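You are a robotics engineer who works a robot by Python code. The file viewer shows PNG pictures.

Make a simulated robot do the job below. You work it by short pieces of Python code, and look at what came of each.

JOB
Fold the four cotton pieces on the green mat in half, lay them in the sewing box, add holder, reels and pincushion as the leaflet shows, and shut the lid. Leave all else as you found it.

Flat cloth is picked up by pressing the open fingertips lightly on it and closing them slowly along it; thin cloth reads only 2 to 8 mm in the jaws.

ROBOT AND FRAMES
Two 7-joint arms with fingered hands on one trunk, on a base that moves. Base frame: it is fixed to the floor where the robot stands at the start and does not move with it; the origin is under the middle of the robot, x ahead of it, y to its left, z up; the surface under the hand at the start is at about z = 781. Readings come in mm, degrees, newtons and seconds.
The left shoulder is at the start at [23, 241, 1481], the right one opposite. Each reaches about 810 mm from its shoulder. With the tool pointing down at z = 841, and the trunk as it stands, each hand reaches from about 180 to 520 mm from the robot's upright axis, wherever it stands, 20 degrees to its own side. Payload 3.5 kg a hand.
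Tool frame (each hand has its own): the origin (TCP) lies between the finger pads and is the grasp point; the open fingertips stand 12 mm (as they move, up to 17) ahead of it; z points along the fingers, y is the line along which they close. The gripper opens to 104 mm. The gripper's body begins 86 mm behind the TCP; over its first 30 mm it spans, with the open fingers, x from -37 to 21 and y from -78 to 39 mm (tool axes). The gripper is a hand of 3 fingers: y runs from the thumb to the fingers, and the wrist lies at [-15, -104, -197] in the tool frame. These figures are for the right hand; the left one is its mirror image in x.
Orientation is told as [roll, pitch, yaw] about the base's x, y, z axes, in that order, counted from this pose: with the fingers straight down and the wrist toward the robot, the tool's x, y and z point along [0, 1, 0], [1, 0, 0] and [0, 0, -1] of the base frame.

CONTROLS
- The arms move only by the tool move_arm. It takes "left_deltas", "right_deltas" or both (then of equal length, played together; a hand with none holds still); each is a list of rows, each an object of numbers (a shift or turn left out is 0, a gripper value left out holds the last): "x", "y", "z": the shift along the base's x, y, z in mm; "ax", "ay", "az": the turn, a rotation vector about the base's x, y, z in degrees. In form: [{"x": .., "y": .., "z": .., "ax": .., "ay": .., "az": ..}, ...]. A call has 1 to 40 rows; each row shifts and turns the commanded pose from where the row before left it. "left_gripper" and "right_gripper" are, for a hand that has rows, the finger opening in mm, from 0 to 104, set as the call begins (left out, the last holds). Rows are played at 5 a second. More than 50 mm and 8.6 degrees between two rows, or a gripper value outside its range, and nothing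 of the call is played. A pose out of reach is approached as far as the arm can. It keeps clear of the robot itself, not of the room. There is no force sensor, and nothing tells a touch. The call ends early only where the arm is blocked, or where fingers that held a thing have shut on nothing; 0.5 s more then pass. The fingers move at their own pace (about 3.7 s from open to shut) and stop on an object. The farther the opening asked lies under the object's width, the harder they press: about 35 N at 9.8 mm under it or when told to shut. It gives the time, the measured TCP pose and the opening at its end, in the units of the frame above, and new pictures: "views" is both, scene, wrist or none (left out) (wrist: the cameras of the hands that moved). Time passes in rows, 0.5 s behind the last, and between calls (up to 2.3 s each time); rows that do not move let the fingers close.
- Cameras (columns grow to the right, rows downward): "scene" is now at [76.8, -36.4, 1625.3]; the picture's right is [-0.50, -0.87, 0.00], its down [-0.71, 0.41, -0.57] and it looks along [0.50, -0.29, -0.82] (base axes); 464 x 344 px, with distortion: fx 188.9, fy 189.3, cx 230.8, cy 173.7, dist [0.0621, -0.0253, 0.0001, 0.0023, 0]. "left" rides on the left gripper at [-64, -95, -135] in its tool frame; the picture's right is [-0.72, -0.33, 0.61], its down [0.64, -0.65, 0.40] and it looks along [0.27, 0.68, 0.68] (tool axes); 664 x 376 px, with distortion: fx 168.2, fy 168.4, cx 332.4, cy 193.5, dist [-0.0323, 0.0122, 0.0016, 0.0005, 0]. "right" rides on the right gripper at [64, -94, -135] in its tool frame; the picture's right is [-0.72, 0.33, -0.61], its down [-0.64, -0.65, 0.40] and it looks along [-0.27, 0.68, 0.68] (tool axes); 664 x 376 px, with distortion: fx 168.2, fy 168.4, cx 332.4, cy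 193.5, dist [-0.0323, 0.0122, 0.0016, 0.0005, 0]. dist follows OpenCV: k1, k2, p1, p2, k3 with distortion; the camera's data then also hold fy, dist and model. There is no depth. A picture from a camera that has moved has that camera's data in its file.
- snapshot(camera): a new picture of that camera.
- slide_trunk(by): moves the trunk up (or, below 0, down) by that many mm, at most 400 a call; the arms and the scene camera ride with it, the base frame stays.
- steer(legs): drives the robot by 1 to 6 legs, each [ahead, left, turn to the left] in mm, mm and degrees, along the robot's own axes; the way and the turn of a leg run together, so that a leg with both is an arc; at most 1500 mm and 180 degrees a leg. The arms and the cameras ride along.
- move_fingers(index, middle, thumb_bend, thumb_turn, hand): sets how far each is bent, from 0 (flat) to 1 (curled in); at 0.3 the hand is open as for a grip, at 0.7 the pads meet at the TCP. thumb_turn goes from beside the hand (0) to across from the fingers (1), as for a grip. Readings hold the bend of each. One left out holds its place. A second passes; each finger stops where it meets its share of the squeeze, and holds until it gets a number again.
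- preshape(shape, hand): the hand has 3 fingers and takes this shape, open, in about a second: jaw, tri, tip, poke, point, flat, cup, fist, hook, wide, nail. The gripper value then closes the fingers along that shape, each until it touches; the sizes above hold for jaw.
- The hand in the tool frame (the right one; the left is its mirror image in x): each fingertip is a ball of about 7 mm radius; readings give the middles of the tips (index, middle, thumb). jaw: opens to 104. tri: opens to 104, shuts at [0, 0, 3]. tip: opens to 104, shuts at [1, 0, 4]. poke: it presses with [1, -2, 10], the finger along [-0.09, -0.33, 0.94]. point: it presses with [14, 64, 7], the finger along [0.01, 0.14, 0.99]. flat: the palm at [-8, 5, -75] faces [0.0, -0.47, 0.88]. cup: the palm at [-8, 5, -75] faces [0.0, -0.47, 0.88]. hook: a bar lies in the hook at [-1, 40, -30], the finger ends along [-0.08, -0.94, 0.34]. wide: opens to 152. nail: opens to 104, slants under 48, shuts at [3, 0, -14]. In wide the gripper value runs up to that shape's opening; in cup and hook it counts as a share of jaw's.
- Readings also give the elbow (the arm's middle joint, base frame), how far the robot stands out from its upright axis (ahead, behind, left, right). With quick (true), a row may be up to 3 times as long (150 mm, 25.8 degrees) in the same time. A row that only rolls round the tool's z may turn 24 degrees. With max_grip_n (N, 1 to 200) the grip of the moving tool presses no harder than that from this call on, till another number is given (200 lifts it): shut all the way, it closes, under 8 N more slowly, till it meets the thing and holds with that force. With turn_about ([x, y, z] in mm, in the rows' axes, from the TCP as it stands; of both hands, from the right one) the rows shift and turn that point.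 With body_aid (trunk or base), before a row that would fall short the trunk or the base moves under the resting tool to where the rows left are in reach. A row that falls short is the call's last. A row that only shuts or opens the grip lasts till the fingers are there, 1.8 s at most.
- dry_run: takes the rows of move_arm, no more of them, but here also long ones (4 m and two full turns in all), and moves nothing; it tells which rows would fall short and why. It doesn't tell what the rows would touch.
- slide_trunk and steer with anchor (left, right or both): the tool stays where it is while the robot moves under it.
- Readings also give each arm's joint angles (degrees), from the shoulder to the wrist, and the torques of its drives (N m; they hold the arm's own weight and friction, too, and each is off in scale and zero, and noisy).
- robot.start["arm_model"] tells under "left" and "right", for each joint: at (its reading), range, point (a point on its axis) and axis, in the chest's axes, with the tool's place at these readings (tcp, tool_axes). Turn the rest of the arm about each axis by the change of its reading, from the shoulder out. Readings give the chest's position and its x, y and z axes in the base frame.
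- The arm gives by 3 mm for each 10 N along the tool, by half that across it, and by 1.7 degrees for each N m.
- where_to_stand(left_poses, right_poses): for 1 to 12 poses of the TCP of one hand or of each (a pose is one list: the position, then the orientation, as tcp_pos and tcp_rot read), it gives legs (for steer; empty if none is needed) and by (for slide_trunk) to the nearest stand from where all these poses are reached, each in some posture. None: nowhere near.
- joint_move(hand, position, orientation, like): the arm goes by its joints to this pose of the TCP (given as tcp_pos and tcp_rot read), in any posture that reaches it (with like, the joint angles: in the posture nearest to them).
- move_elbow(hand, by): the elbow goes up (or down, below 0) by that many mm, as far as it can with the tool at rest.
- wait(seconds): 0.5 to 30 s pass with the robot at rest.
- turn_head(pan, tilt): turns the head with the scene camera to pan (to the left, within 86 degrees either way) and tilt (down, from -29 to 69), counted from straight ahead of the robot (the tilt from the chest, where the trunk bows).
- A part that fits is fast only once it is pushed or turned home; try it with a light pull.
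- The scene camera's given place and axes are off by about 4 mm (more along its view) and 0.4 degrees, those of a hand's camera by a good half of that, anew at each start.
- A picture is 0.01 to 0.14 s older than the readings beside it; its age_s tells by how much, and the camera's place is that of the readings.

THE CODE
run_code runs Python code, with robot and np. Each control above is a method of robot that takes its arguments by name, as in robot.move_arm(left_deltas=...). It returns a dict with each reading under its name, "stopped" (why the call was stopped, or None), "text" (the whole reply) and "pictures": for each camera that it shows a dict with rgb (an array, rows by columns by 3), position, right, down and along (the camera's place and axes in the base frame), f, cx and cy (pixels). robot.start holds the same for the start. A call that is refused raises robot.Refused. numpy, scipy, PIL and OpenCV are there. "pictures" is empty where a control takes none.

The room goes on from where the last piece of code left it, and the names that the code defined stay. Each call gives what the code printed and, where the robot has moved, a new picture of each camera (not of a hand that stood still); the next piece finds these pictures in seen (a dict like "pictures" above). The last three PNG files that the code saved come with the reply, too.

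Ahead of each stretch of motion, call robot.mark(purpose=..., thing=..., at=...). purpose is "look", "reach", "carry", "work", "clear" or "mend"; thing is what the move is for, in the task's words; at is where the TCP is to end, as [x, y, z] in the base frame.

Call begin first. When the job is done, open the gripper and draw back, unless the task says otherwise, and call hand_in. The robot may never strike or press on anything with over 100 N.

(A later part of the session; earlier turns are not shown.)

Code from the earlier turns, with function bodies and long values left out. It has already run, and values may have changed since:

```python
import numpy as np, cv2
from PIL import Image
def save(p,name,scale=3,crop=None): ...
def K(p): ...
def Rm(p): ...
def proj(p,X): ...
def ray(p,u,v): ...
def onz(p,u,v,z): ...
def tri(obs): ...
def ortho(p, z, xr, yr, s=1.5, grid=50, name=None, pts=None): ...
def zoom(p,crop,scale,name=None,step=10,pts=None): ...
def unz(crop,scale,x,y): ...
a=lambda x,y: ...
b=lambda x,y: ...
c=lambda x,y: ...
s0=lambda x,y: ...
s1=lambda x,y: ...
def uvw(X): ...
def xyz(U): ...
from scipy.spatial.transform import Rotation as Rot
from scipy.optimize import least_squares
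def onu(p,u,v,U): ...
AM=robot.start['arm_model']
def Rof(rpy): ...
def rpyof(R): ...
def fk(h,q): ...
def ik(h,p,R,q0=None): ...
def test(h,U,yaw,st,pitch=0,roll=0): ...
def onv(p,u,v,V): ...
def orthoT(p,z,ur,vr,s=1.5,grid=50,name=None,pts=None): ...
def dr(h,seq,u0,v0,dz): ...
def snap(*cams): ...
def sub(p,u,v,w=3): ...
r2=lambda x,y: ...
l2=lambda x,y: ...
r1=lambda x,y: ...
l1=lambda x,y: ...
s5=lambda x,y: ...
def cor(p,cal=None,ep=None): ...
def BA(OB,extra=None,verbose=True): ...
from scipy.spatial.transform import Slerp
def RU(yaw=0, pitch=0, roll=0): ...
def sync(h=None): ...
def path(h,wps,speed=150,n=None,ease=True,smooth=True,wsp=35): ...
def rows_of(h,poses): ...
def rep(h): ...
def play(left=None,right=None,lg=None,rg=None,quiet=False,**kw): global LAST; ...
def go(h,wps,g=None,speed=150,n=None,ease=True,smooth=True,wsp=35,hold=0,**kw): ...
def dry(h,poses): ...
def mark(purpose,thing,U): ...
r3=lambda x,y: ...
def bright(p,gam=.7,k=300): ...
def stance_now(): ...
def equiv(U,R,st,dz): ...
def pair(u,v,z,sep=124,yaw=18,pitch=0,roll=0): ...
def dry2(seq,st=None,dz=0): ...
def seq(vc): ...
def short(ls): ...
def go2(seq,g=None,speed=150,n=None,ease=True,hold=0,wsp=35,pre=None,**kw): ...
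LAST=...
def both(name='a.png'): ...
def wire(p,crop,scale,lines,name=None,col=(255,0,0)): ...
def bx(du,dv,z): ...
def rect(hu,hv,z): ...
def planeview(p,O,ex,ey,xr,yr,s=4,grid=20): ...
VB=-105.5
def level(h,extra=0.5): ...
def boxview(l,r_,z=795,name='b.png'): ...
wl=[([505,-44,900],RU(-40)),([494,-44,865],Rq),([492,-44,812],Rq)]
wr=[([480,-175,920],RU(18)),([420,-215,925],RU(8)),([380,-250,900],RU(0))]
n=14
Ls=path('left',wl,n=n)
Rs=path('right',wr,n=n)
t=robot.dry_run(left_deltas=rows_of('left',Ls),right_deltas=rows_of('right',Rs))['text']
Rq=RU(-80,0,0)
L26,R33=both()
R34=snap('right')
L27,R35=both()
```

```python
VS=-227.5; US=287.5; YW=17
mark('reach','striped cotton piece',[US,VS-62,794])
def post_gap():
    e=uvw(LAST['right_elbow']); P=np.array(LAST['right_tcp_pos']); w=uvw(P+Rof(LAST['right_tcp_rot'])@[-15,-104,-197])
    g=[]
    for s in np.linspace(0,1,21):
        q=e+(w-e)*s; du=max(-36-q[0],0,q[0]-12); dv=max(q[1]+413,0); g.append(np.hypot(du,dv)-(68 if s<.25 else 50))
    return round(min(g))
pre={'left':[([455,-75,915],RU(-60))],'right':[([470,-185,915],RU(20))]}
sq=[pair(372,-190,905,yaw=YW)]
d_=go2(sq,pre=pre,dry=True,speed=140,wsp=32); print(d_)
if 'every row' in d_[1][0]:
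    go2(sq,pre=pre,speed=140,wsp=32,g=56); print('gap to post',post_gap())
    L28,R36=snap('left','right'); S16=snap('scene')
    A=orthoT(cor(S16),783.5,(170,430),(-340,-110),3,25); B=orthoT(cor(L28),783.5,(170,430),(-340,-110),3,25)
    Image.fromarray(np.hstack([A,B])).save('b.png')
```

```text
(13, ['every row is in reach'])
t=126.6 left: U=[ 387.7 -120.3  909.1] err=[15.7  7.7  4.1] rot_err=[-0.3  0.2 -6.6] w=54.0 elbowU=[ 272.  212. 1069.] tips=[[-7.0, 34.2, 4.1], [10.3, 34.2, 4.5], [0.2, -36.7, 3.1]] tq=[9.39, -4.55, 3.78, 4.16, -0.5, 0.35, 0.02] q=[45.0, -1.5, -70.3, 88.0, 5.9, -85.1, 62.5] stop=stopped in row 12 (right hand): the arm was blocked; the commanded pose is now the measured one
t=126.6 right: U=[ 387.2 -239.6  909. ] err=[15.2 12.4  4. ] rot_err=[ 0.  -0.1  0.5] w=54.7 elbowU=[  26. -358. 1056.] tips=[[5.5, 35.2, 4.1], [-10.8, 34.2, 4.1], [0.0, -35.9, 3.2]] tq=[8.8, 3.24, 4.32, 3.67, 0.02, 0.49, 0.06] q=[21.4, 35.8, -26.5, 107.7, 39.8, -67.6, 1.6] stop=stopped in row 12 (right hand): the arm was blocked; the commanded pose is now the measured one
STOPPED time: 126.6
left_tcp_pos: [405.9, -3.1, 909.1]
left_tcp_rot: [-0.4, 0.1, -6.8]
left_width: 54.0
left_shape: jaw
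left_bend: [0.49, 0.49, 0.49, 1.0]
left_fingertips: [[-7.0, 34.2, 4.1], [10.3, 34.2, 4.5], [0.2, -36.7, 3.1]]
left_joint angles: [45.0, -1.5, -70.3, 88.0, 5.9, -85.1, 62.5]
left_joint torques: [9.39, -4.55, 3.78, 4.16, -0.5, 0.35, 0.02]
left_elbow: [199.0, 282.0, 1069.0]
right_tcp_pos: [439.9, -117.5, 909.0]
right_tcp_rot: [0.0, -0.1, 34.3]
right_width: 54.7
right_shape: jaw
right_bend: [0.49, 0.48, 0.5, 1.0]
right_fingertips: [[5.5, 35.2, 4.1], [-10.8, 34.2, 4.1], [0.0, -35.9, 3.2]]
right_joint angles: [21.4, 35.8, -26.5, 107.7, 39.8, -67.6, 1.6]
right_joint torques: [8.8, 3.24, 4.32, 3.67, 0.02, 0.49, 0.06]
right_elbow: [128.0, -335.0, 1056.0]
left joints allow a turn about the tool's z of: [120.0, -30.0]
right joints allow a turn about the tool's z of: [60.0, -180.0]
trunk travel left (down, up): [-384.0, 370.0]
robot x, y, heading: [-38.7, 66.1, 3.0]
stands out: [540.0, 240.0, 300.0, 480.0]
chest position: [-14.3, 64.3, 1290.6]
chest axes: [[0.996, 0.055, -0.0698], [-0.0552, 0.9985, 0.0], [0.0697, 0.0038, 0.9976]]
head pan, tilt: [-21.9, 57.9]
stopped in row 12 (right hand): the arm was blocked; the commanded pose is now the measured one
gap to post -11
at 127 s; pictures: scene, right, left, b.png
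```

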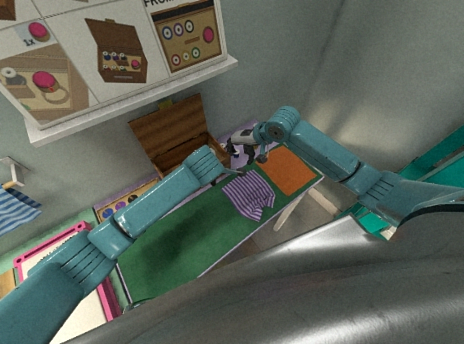

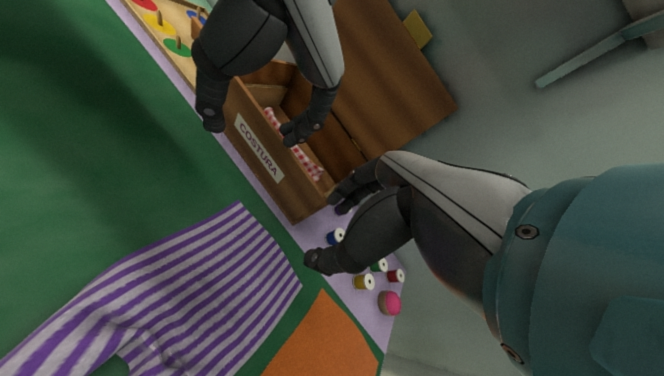

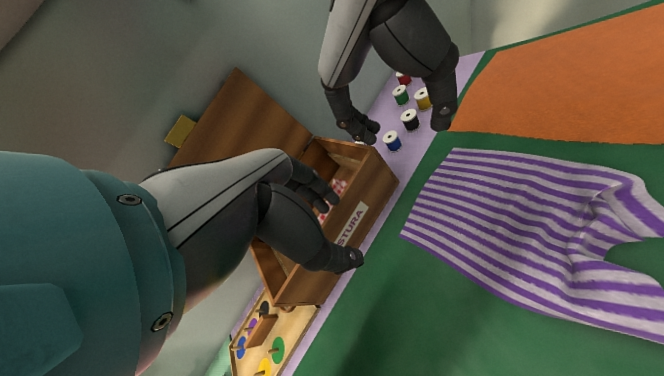

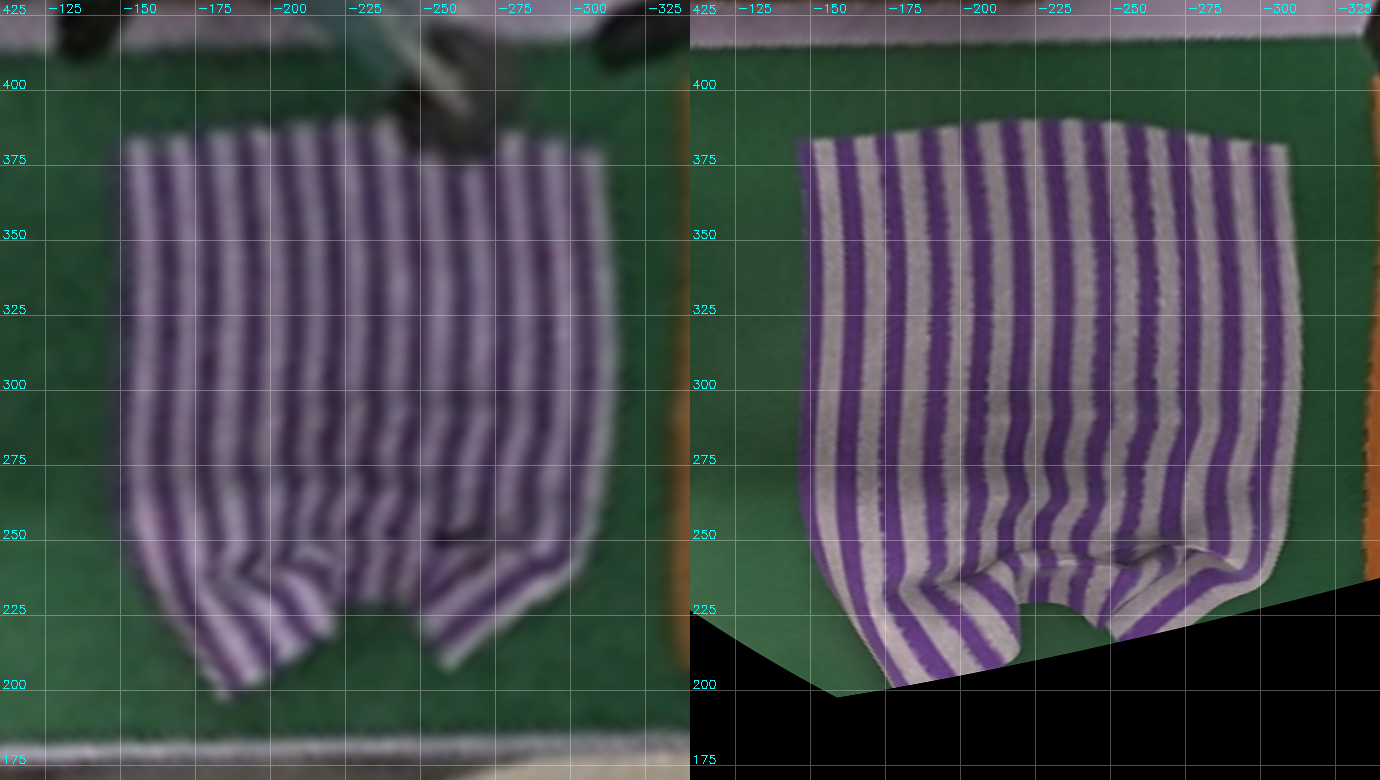

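```python
sync()
mark('mend','right elbow, clear of the post',list(uvw(LAST['right_tcp_pos'])))
LAST=robot.move_elbow(hand='right',by=-50); sync(); rep('right'); print('gap',post_gap(),LAST['stands out'])
S17=snap('scene'); zoom(S17,(264,60,464,300),5,'a.png')
```

```text
t=127.8 right: U=[ 387.3 -239.6  909.6] err=[0. 0. 0.] rot_err=[0. 0. 0.] w=54.7 elbowU=[  29. -275. 1011.] tips=[[5.5, 35.2, 4.1], [-10.8, 34.2, 4.1], [0.0, -35.9, 3.2]] tq=[7.52, 2.14, 2.16, 4.33, 0.13, 0.63, 0.06] q=[15.1, 17.1, -7.6, 107.7, 30.9, -79.9, -16.1] stop=None
gap 71 [540.0, 240.0, 300.0, 390.0]
at 128 s; pictures: scene, a.png
```

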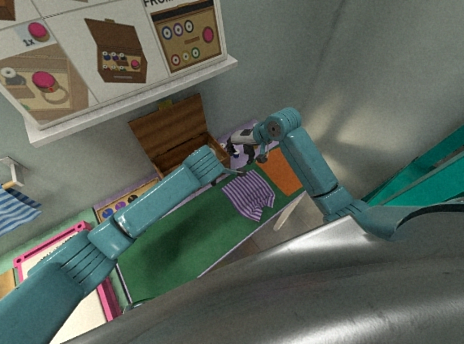

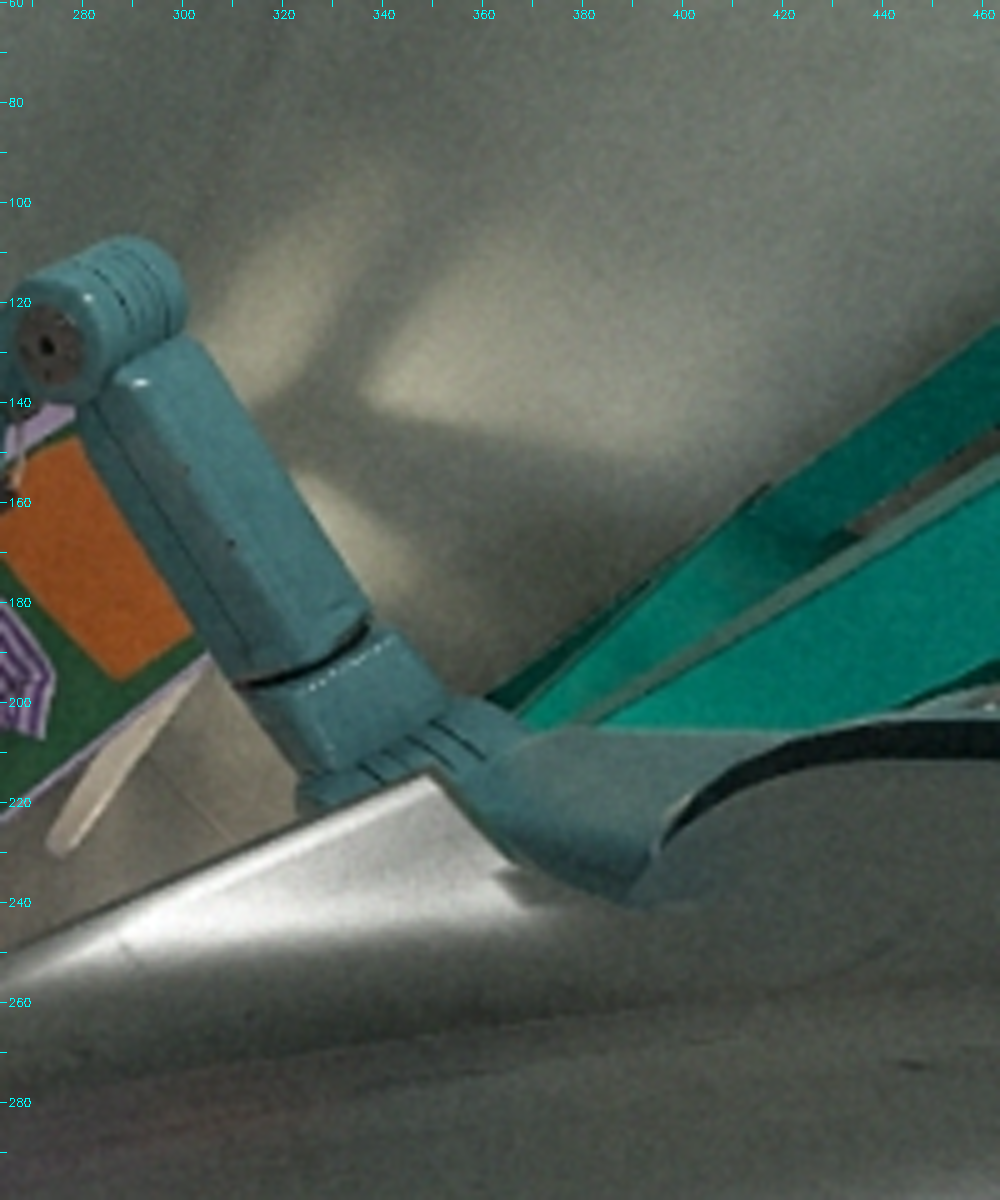

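```python
def chest(): return np.array(LAST['chest position']),np.array(LAST['chest axes']).T
def jac(h,q):
    m=AM[h]; R=np.eye(3); t=np.zeros(3); A=[];Pp=[]
    for i in range(7):
        ax=np.array(m['axis'][i]);ax=ax/np.linalg.norm(ax); p=np.array(m['point'][i])
        Pp.append(R@p+t); A.append(R@ax)
        Ri=Rot.from_rotvec(ax*np.radians(q[i]-m['at'][i])).as_matrix(); t=t+R@(p-Ri@p); R=R@Ri
    P=R@np.array(m['tcp'])+t
    J=np.array([np.r_[np.cross(A[i],P-Pp[i]),A[i]*200] for i in range(7)]).T
    return P,R@np.array(m['tool_axes']).T,J,Pp
def track(h,q,targets,W=np.ones(7),k=0.0,sub_=3):
    q=np.array(q,float); out=[]; rg=np.array(AM[h]['range']); mid=rg.mean(1); half=(rg[:,1]-rg[:,0])/2
    for Pt,Rt in targets:
        for it in range(sub_):
            P,R,J,Pp=jac(h,q); e=np.r_[Pt-P,Rot.from_matrix(Rt@R.T).as_rotvec()*200]/(sub_-it)
            Jw=J*W; Jp=(W[:,None]*Jw.T)@np.linalg.inv(Jw@Jw.T+np.eye(6)*25)
            q=q+np.degrees(Jp@e)+(np.eye(7)-Jp@J)@(-k*(q-mid)/half*30)/sub_
            q=np.clip(q,rg[:,0],rg[:,1])
        out.append(q.copy())
    return out
DATA=[([42.3,15.0,-36.0,76.8,36.2,-64.3,-5.8],[21.4,35.8,-26.5,107.7,39.8,-67.6,1.6],12),
([37.7,15.2,-30.7,84.3,33.8,-69.9,-6.9],[11.9,2.2,-63.6,97.0,-10.8,-65.8,31.5],14),
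([21.3,0.6,-56.2,85.8,0.6,-60.6,23.6],[42.5,22.0,-32.6,101.2,39.4,-83.3,4.1],21),
([42.5,22.0,-32.6,101.2,39.4,-83.3,4.1],[41.1,9.5,-37.7,55.7,37.5,-42.7,-16.6],17),
([11.0,15.5,-34.8,99.1,16.7,-59.1,0.3],[32.4,17.1,-27.2,96.6,32.4,-77.0,-4.8],17),
([32.4,17.1,-27.2,96.6,32.4,-77.0,-4.8],[41.1,7.6,-33.0,53.5,36.7,-48.5,-19.9],13),
([2.0,21.7,-32.7,126.1,14.2,-74.1,6.0],[11.0,15.5,-34.8,99.1,16.7,-59.1,0.3],12),
([0.0,20.7,-34.2,112.4,12.6,-59.5,3.4],[2.0,21.7,-32.7,126.1,14.2,-74.1,6.0],6),
([-29.5,29.5,-2.3,103.8,13.5,-31.9,17.5],[-13.5,32.0,-20.0,113.9,16.8,-49.7,9.4],8),
([-29.9,27.2,-3.0,123.6,8.3,-52.4,21.4],[-33.6,30.7,-0.8,108.9,13.7,-34.6,18.8],12)]
def interp(h,q0,q1,n):
    P0,Ra,_=fk(h,q0);P1,Rb,_=fk(h,q1); sl=Slerp([0,1],Rot.from_matrix([Ra,Rb]))
    return [(P0+(P1-P0)*s,sl(s).as_matrix()) for s in np.arange(1,n+1)/n]
TG=[interp('right',*d) for d in DATA]
def errs(x):
    W=np.r_[1,np.exp(x[:6])]
    return np.concatenate([fk('right',track('right',d[0],tg,W,x[6],2)[-1])[2][3]-fk('right',d[1])[2][3] for d,tg in zip(DATA,TG)])
print(np.linalg.norm(errs(np.zeros(7)).reshape(-1,3),axis=1).round())
s=least_squares(lambda x:np.r_[errs(x),x[:6]*3],np.zeros(7),max_nfev=12); print(s.x.round(2),np.linalg.norm(errs(s.x).reshape(-1,3),axis=1).round())
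XF=s.x
```

```text
[ 0. 40.  3.  0.  2.  6.  0.  0.  3.  2.]
[0.05 0.56 0.02 1.07 0.13 0.36 0.01] [3. 4. 7. 2. 5. 3. 3. 3. 1. 3.]
at 128 s; pictures: none, as the robot has not moved
```

```python
def seg_gap(a_,b_,r0,r1):
    g=[]
    for s in np.linspace(0,1,15):
        q=a_+(b_-a_)*s; du=max(-36-q[0],0,q[0]-12); dv=max(q[1]+413,0)
        g.append(np.hypot(du,dv)-(r0 if s<.25 else r1))
        if q[0]<-36: g.append(q[1]+413-(r0 if s<.25 else r1)+15)
    return min(g)
def predict(h,poses,q0=None):
    c0,Rc=chest(); q0=np.array(LAST[h+'_joint angles']) if q0 is None else q0
    Pm,Rm_,_=fk(h,np.array(LAST[h+'_joint angles'])); off=Pm-Rc.T@(np.array(LAST[h+'_tcp_pos'])-c0)
    qs=track(h,q0,[(Rc.T@(P-c0)+off,Rc.T@R) for P,R in poses],sub_=2); out=[]
    for q in qs:
        pts=fk(h,q)[2]; sh,e,w=[uvw(c0+Rc@pts[i]) for i in (1,3,5)]
        out.append((min(seg_gap(e,w,60,50),seg_gap(e,sh,60,60)),e,q))
    return out
_play=play
def play(left=None,right=None,lg=None,rg=None,quiet=False,mingap=22,**kw):
    if right:
        o=predict('right',right); g=min(z[0] for z in o)
        if g<mingap: print('NOT PLAYED: post gap',round(g),[z[1].round() for z in o][::3]); return None
        if g<60: print('post gap',round(g))
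    return _play(left,right,lg,rg,quiet,**kw)
def pre2(seq,speed=100):
    Rs=path('right',[a_[1] for a_ in seq],speed); o=predict('right',Rs)
    print('gap',[round(z[0]) for z in o][::2],'last elbow',o[-1][1].round(),o[-1][2].round())
sq=[pair(330,-215,870,yaw=YW),pair(US+2,VS,825,yaw=YW),pair(US,VS,806,yaw=YW,pitch=.7)]
pre2(sq+[pair(US,VS,794,yaw=YW),pair(285,-200,897,yaw=YW),pair(365,-190,804,yaw=YW),pair(350,-150,950,yaw=YW),pair(440,VB,1008,yaw=YW)])
print(go2(sq,dry=True,speed=110))
print(dry2(sq+[pair(US,VS,794,yaw=YW),pair(285,-200,897,yaw=YW),pair(365,-190,804,yaw=YW),pair(350,-150,950,yaw=YW),pair(440,VB,1008,yaw=YW)]))
```

```text
gap [78, 75, 69, 63, 57, 58, 64, 63, 61, 65, 73, 83, 90, 91, 90, 88, 90, 103, 121, 135, 141] last elbow [ 122. -241. 1037.] [ 32.   7. -16. 108.  23. -96.  -6.]
(10, ['every row is in reach'])
['every row is in reach']
at 128 s; pictures: scene
```

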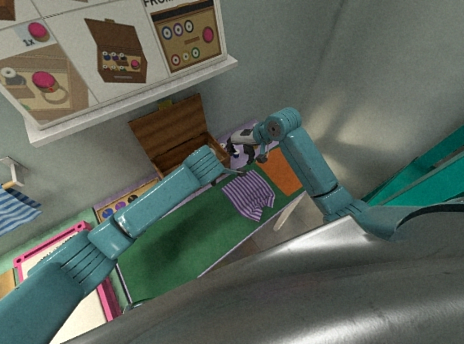

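```python
mark('reach','striped cotton piece',[US,VS-62,794])
go2(sq,speed=110); print('gap',post_gap())
L29,R37=both()
def matview(l,r_,vc,z=783.5,name='b.png'):
    A=orthoT(cor(l),z,(170,430),(vc-115,vc+115),3,25); B=orthoT(cor(r_),z,(170,430),(vc-115,vc+115),3,25)
    Image.fromarray(np.hstack([A,B])).save(name)
matview(L29,R37,-225)
```

```text
post gap 57
t=130.1 left: U=[ 287.  -165.8  805.4] err=[-0.5 -0.3 -0.6] rot_err=[ 0.1 -0.1 -0.2] w=54.0 elbowU=[ 227.  149. 1066.] tips=[[-7.0, 34.2, 4.1], [10.3, 34.2, 4.5], [0.2, -36.7, 3.1]] tq=[7.85, -6.63, 3.74, 3.89, -0.49, 0.04, 0.0] q=[42.7, -15.3, -94.5, 66.7, 2.1, -79.9, 91.1] stop=None
t=130.1 right: U=[ 287.4 -289.5  805.5] err=[-0.1 -0.  -0.5] rot_err=[-0.2  0.1  0.1] w=54.7 elbowU=[ -84. -280. 1010.] tips=[[5.5, 35.2, 4.1], [-10.8, 34.2, 4.1], [0.0, -35.9, 3.2]] tq=[4.17, 4.34, 2.8, 4.63, 0.36, 0.46, 0.04] q=[-7.2, 22.5, 1.4, 105.7, 39.9, -60.3, -30.3] stop=None
gap 55
at 130 s; pictures: scene, right, left, a.png, b.png
```

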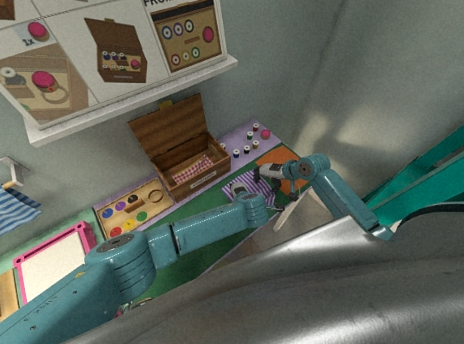

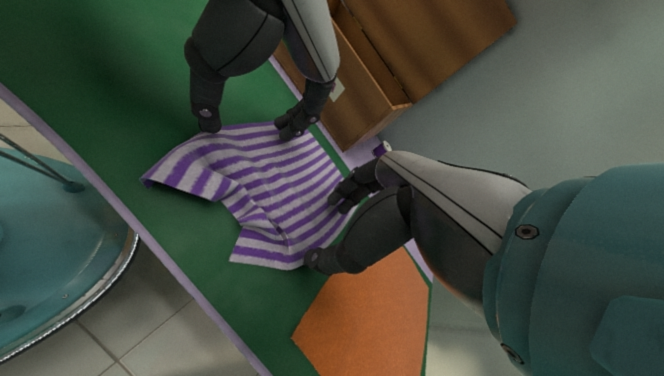

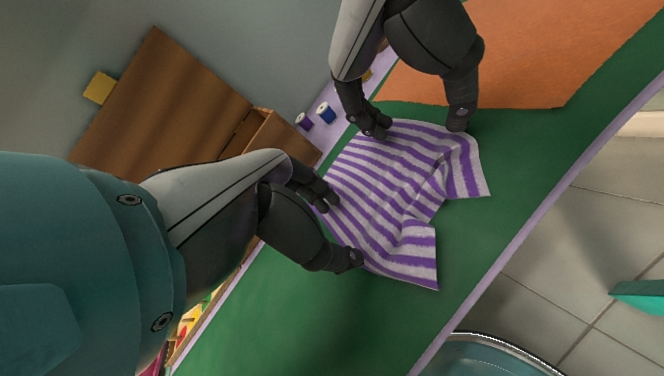

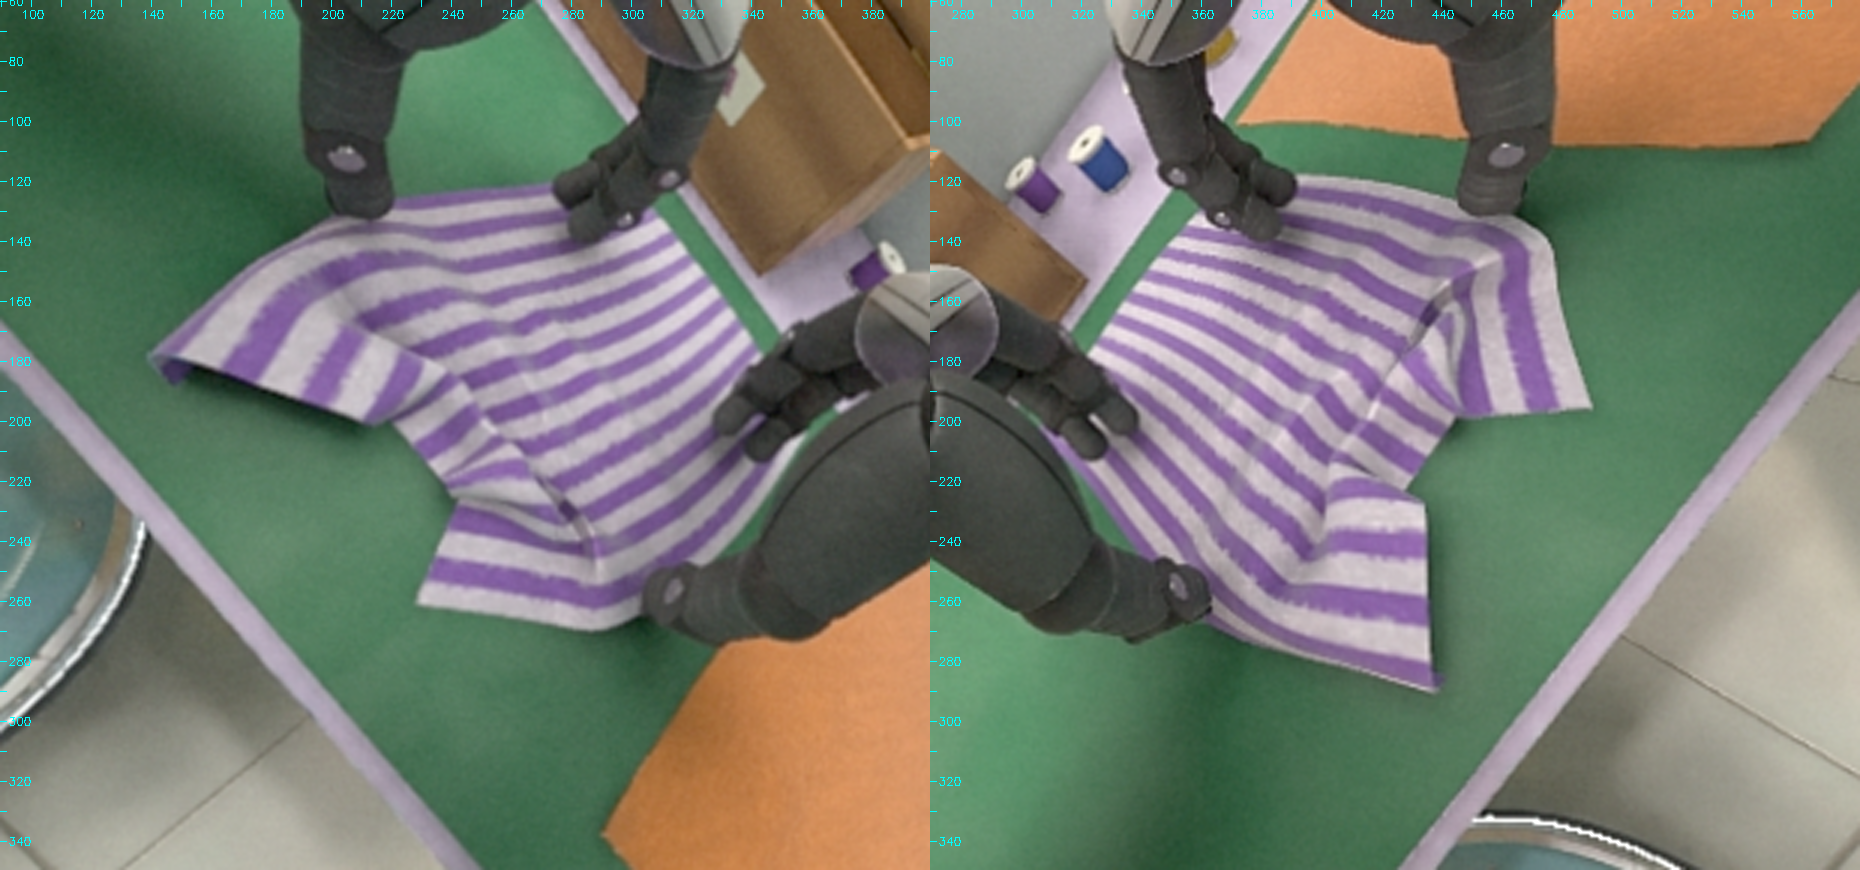

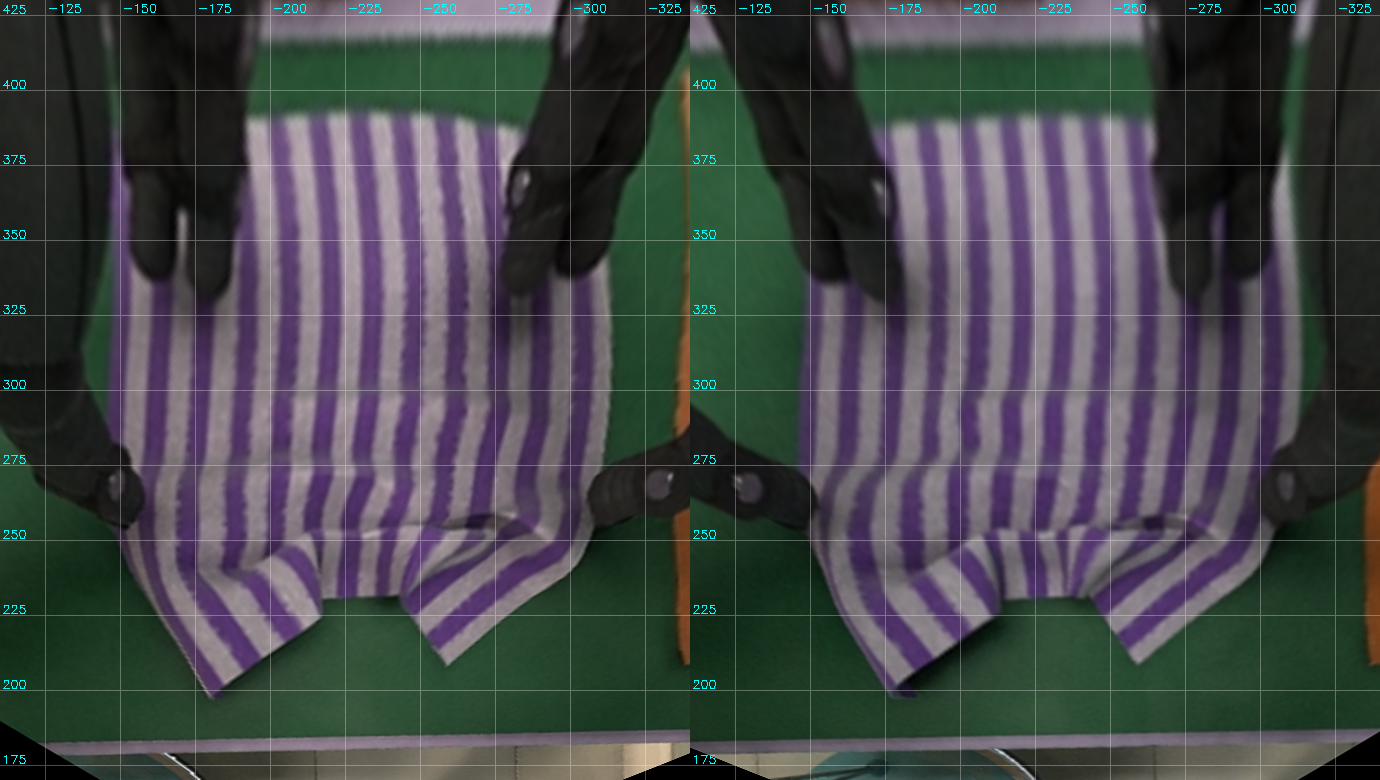

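```python
sync()
US=289; VS=-228.5; SP=119
go2([pair(US,VS,793.0,sep=SP,yaw=YW,pitch=0.7)],n=4)
go2([pair(US,VS,792.4,sep=SP,yaw=YW,pitch=0.7)],n=8,ease=False,g=0,hold=3,max_grip_n=7)
if LAST['stopped']: sync()
L30,R38=both(); matview(L30,R38,-225)
```

```text
t=131.7 left: U=[ 288.9 -168.8  794.4] err=[-0.1  0.2  1.4] rot_err=[-0.  -0.   0.1] w=54.3 elbowU=[ 236.  137. 1082.] tips=[[-7.0, 34.2, 4.1], [10.3, 34.2, 4.5], [0.2, -36.7, 3.1]] tq=[6.68, -6.29, 3.51, 2.3, -0.52, 0.01, 0.04] q=[47.5, -17.5, -102.4, 62.5, 9.3, -76.7, 97.3] stop=None
t=131.7 right: U=[ 288.5 -287.5  794.4] err=[-0.5  0.5  1.4] rot_err=[ 0.  -0.1  0.1] w=54.9 elbowU=[ -83. -277. 1009.] tips=[[5.5, 35.2, 4.1], [-10.8, 34.2, 4.1], [0.0, -35.9, 3.2]] tq=[3.6, 4.11, 2.41, 4.41, 0.17, 0.27, 0.08] q=[-6.9, 21.9, 0.8, 103.3, 40.3, -58.3, -31.6] stop=None
t=136.9 left: U=[ 288.3 -169.7  794.8] err=[-0.7 -0.7  2.4] rot_err=[-0.1  0.1  0.1] w=0.0 elbowU=[ 235.  136. 1082.] tips=[[-5.5, -0.8, 3.1], [11.4, -0.5, 3.7], [1.3, -7.9, 2.7]] tq=[6.84, -4.59, 2.8, 1.64, -0.27, -0.22, -0.04] q=[47.4, -17.5, -102.2, 62.4, 9.2, -76.7, 97.3] stop=None
t=136.9 right: U=[ 288.7 -287.3  793.6] err=[-0.3  0.7  1.2] rot_err=[ 0.  -0.1  0.1] w=2.5 elbowU=[ -83. -277. 1008.] tips=[[5.2, -4.8, 2.4], [-11.0, -4.4, 2.4], [-0.1, -15.6, 1.2]] tq=[3.16, 3.77, 2.57, 4.11, 0.19, 0.36, 0.02] q=[-6.9, 21.9, 0.7, 103.1, 40.3, -58.1, -31.7] stop=None
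at 137 s; pictures: scene, right, left, a.png, b.png
```

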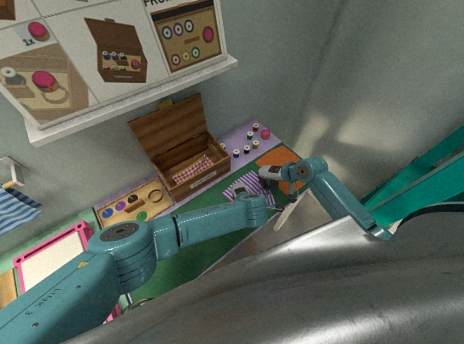

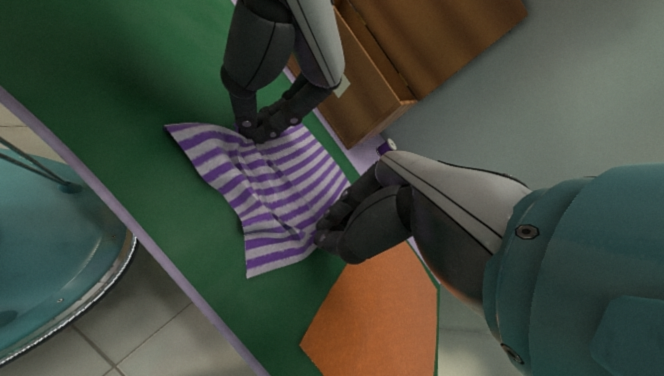

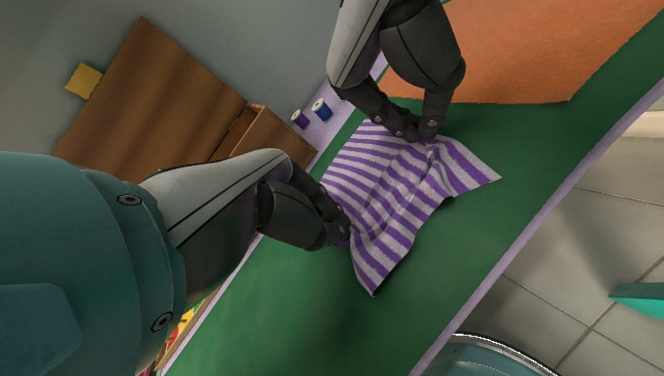

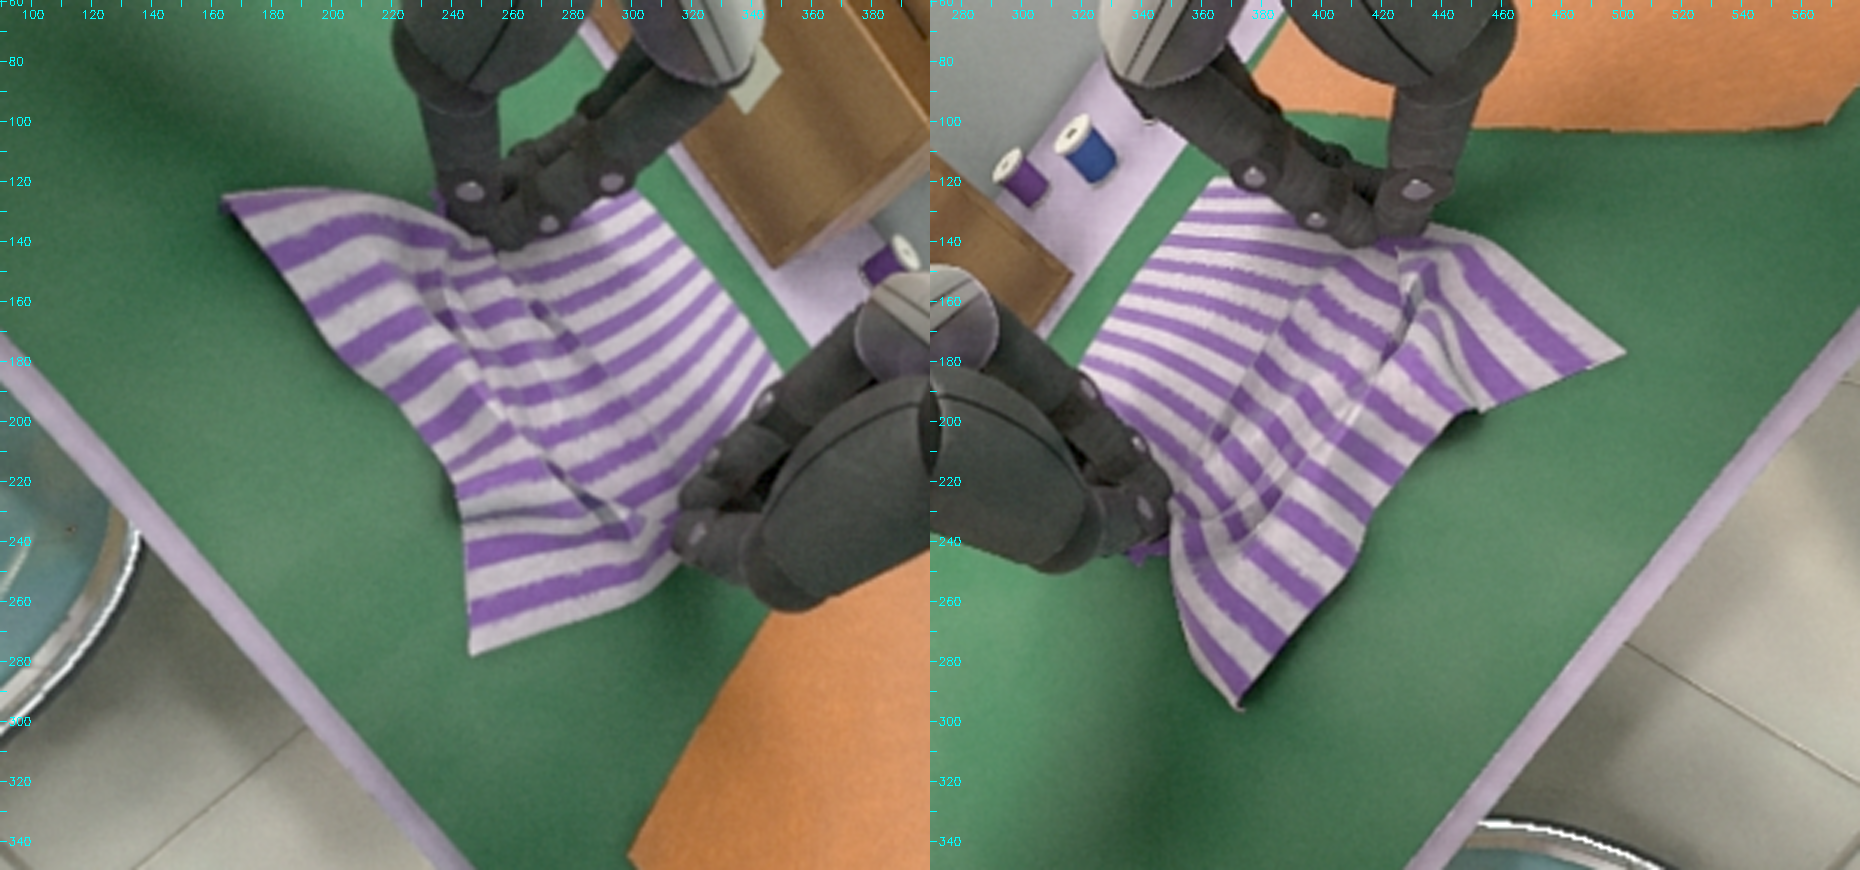

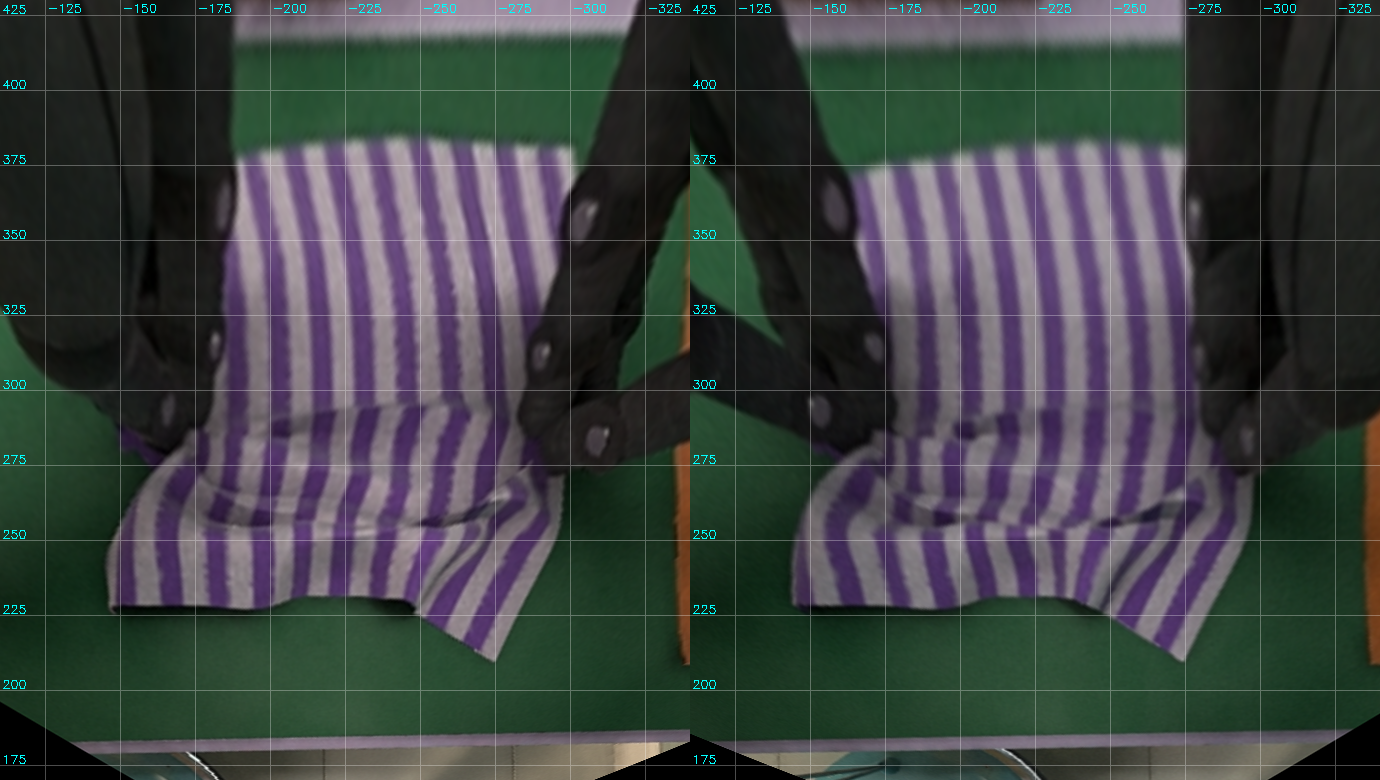

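```python
mark('work','striped cotton piece',[365,-250,804])
go2([pair(US,VS,813,sep=SP,yaw=YW,pitch=0.7)],n=3)
if LAST['stopped']: sync()
L31,R39=both(); matview(L31,R39,-225)
```

```text
t=138.2 left: U=[ 289.2 -168.4  813. ] err=[0.2 0.6 0. ] rot_err=[0.  0.1 0.2] w=0.0 elbowU=[ 234.  145. 1075.] tips=[[-5.9, -0.2, 3.5], [12.2, 2.3, 2.7], [2.6, -8.1, 3.3]] tq=[7.76, -7.24, 3.57, 2.97, -0.58, 0.06, 0.06] q=[45.4, -15.8, -96.4, 67.1, 5.4, -80.6, 92.8] stop=stopped in row 3 (right hand): the held thing left the tool; the commanded pose is now the measured one
t=138.2 right: U=[ 288.8 -287.5  813.1] err=[-0.2  0.5  0.1] rot_err=[ 0.1 -0.2  0.1] w=0.0 elbowU=[ -85. -280. 1011.] tips=[[5.9, 1.5, 3.9], [-10.8, 3.5, 3.7], [-0.2, -7.9, 4.3]] tq=[3.84, 4.06, 2.74, 4.58, 0.31, 0.51, 0.03] q=[-7.1, 22.6, 1.5, 106.9, 40.1, -61.2, -29.5] stop=stopped in row 3 (right hand): the held thing left the tool; the commanded pose is now the measured one
STOPPED time: 138.2
left_tcp_pos: [325.5, -77.6, 813.0]
left_tcp_rot: [0.2, -0.6, 0.0]
left_width: 0.0
left_shape: jaw
left_bend: [0.71, 0.71, 0.7, 1.0]
left_fingertips: [[-5.9, -0.2, 3.5], [12.2, 2.3, 2.7], [2.6, -8.1, 3.3]]
left_joint angles: [45.4, -15.8, -96.4, 67.1, 5.4, -80.6, 92.8]
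left_joint torques: [7.76, -7.24, 3.57, 2.97, -0.58, 0.06, 0.06]
left_elbow: [182.0, 206.0, 1075.0]
right_tcp_pos: [359.6, -191.7, 813.1]
right_tcp_rot: [-0.2, -0.9, 33.9]
right_width: 0.0
right_shape: jaw
right_bend: [0.7, 0.71, 0.7, 1.0]
right_fingertips: [[5.9, 1.5, 3.9], [-10.8, 3.5, 3.7], [-0.2, -7.9, 4.3]]
right_joint angles: [-7.1, 22.6, 1.5, 106.9, 40.1, -61.2, -29.5]
right_joint torques: [3.84, 4.06, 2.74, 4.58, 0.31, 0.51, 0.03]
right_elbow: [0.0, -293.0, 1011.0]
left joints allow a turn about the tool's z of: [70.0, 0.0]
right joints allow a turn about the tool's z of: [40.0, -190.0]
trunk travel left (down, up): [-385.0, 370.0]
robot x, y, heading: [-38.7, 66.1, 3.0]
stands out: [430.0, 240.0, 310.0, 420.0]
chest position: [-14.3, 64.3, 1290.4]
chest axes: [[0.996, 0.0551, -0.0699], [-0.0553, 0.9985, 0.0], [0.0697, 0.0039, 0.9976]]
head pan, tilt: [-21.9, 57.9]
stopped in row 3 (right hand): the held thing left the tool; the commanded pose is now the measured one
at 139 s; pictures: scene, right, left, a.png, b.png
```

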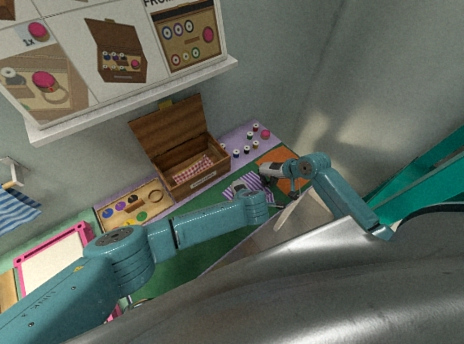

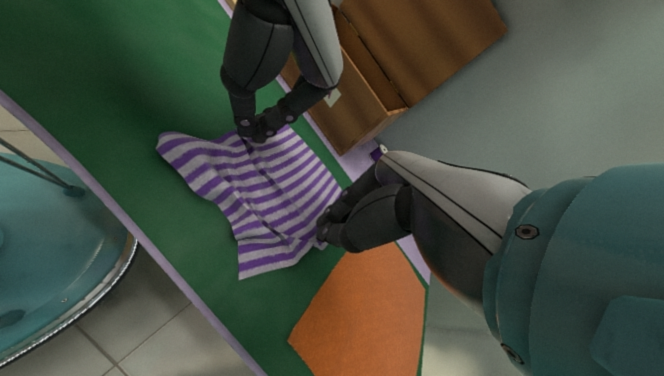

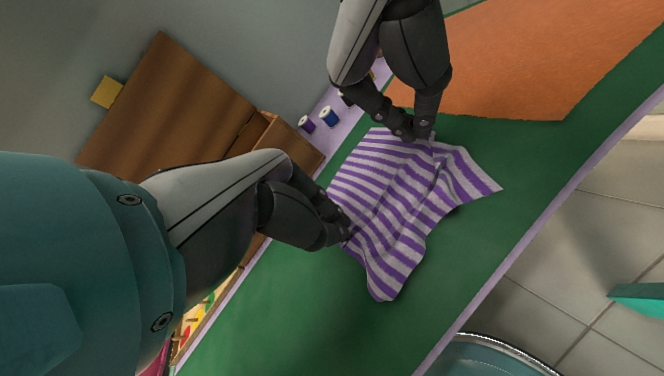

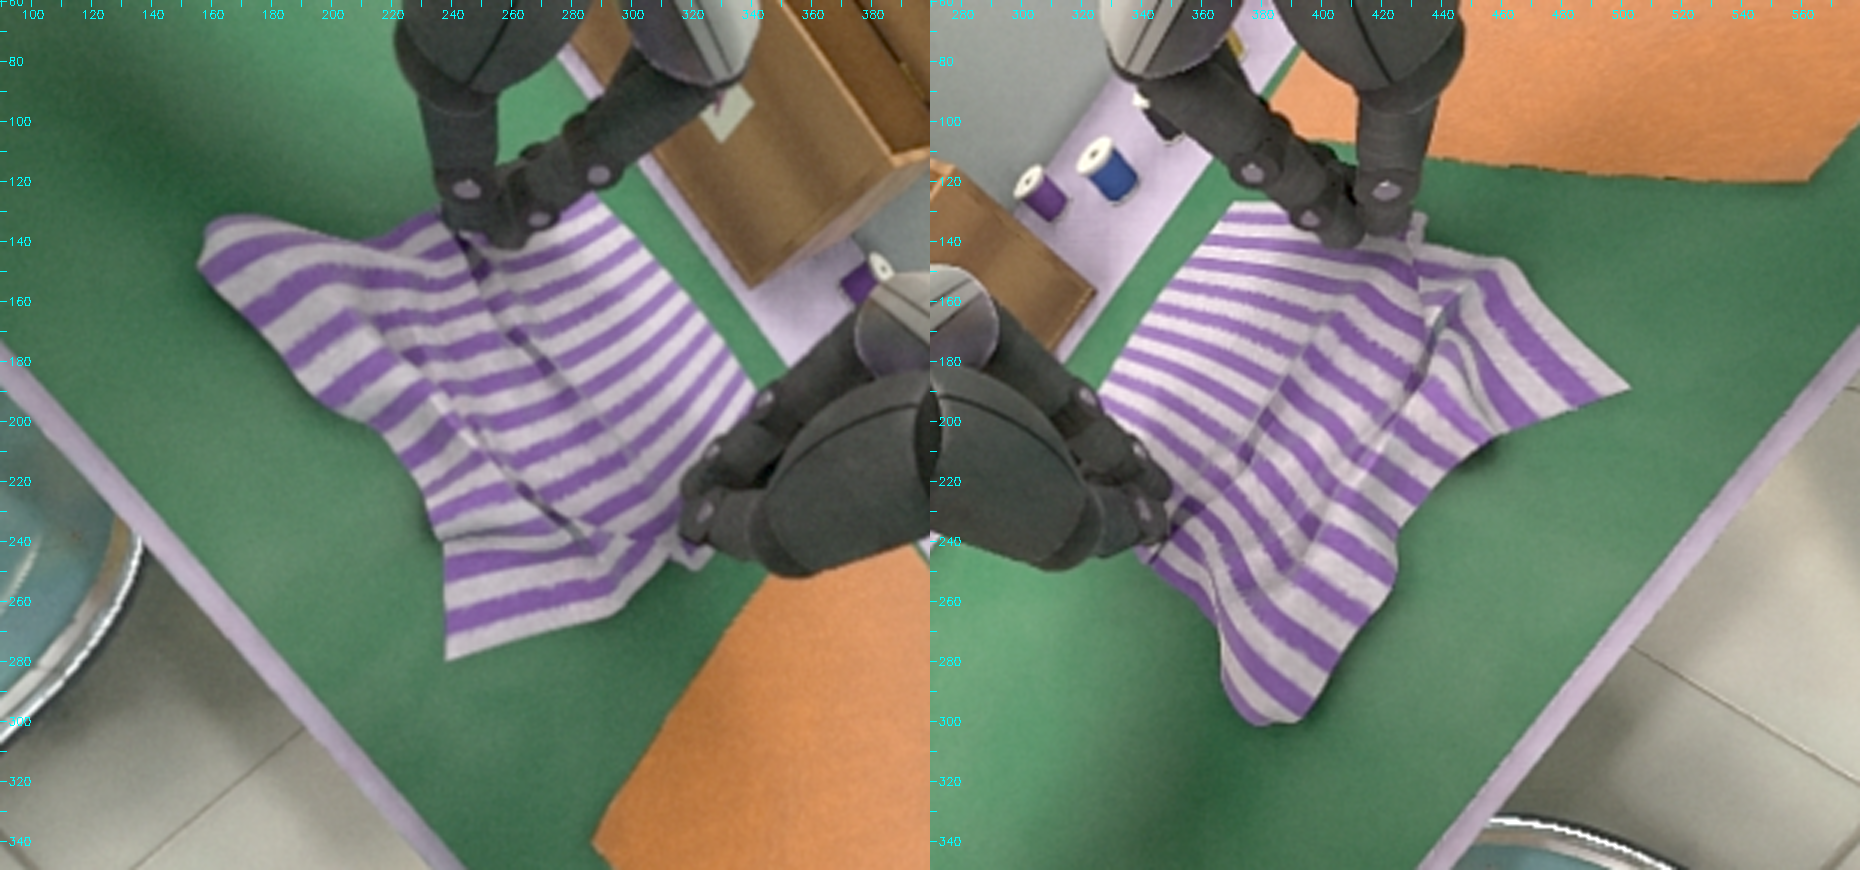

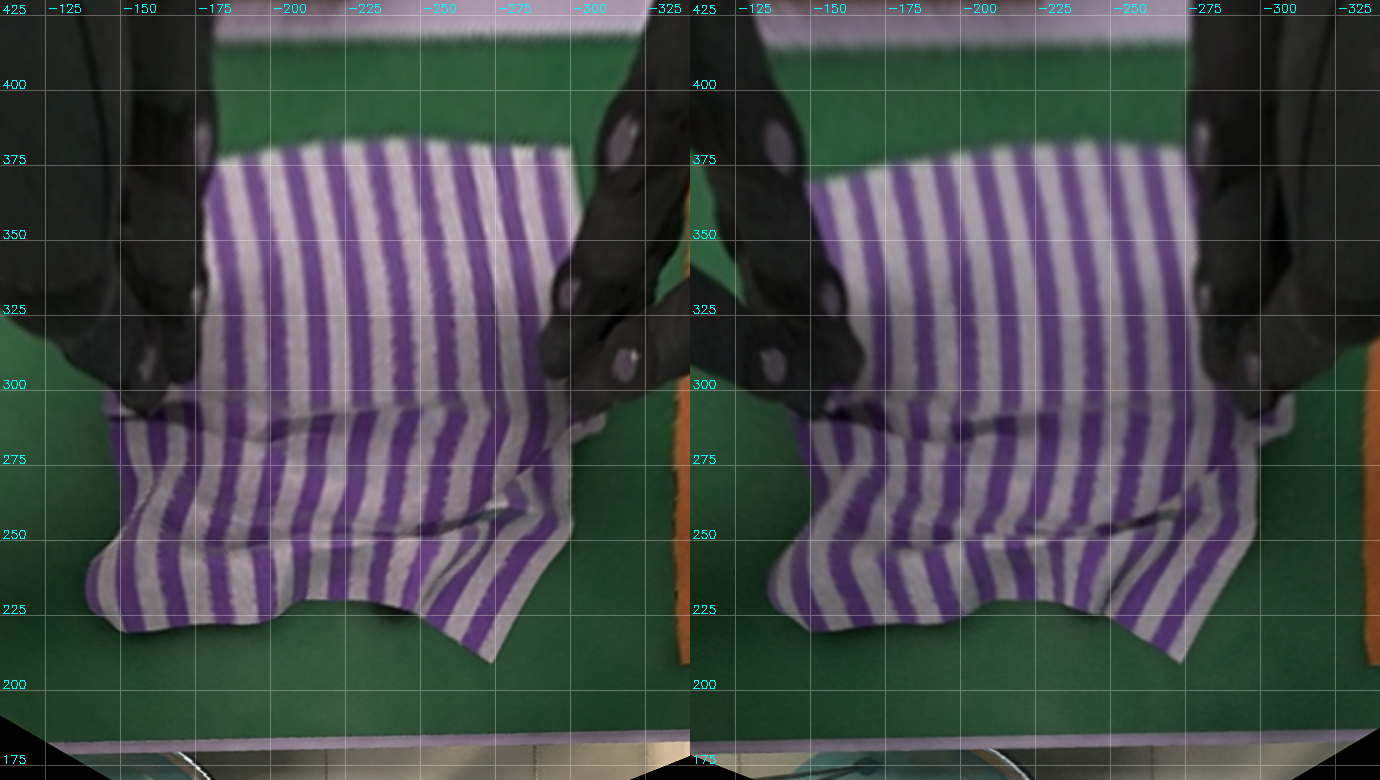

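```python
sync()
mark('mend','striped cotton piece',[252,-293,793])
SP=112; VS=-226
s1_=[pair(288,VS,808,sep=SP,yaw=YW+1,pitch=0.7)]
s2_=[pair(288,VS,792.6,sep=SP,yaw=YW+1,pitch=0.7)]
s3_=[pair(254,VS,792.2,sep=SP+22,yaw=YW+1,pitch=1.0)]
print(dry2(s1_+s2_+s3_)); pre2(s1_+s2_+s3_)
```

```text
['every row is in reach']
gap [65, 60] last elbow [-116. -280. 1018.] [-14.  24.   3. 107.  44. -56. -34.]
at 139 s; pictures: scene
```

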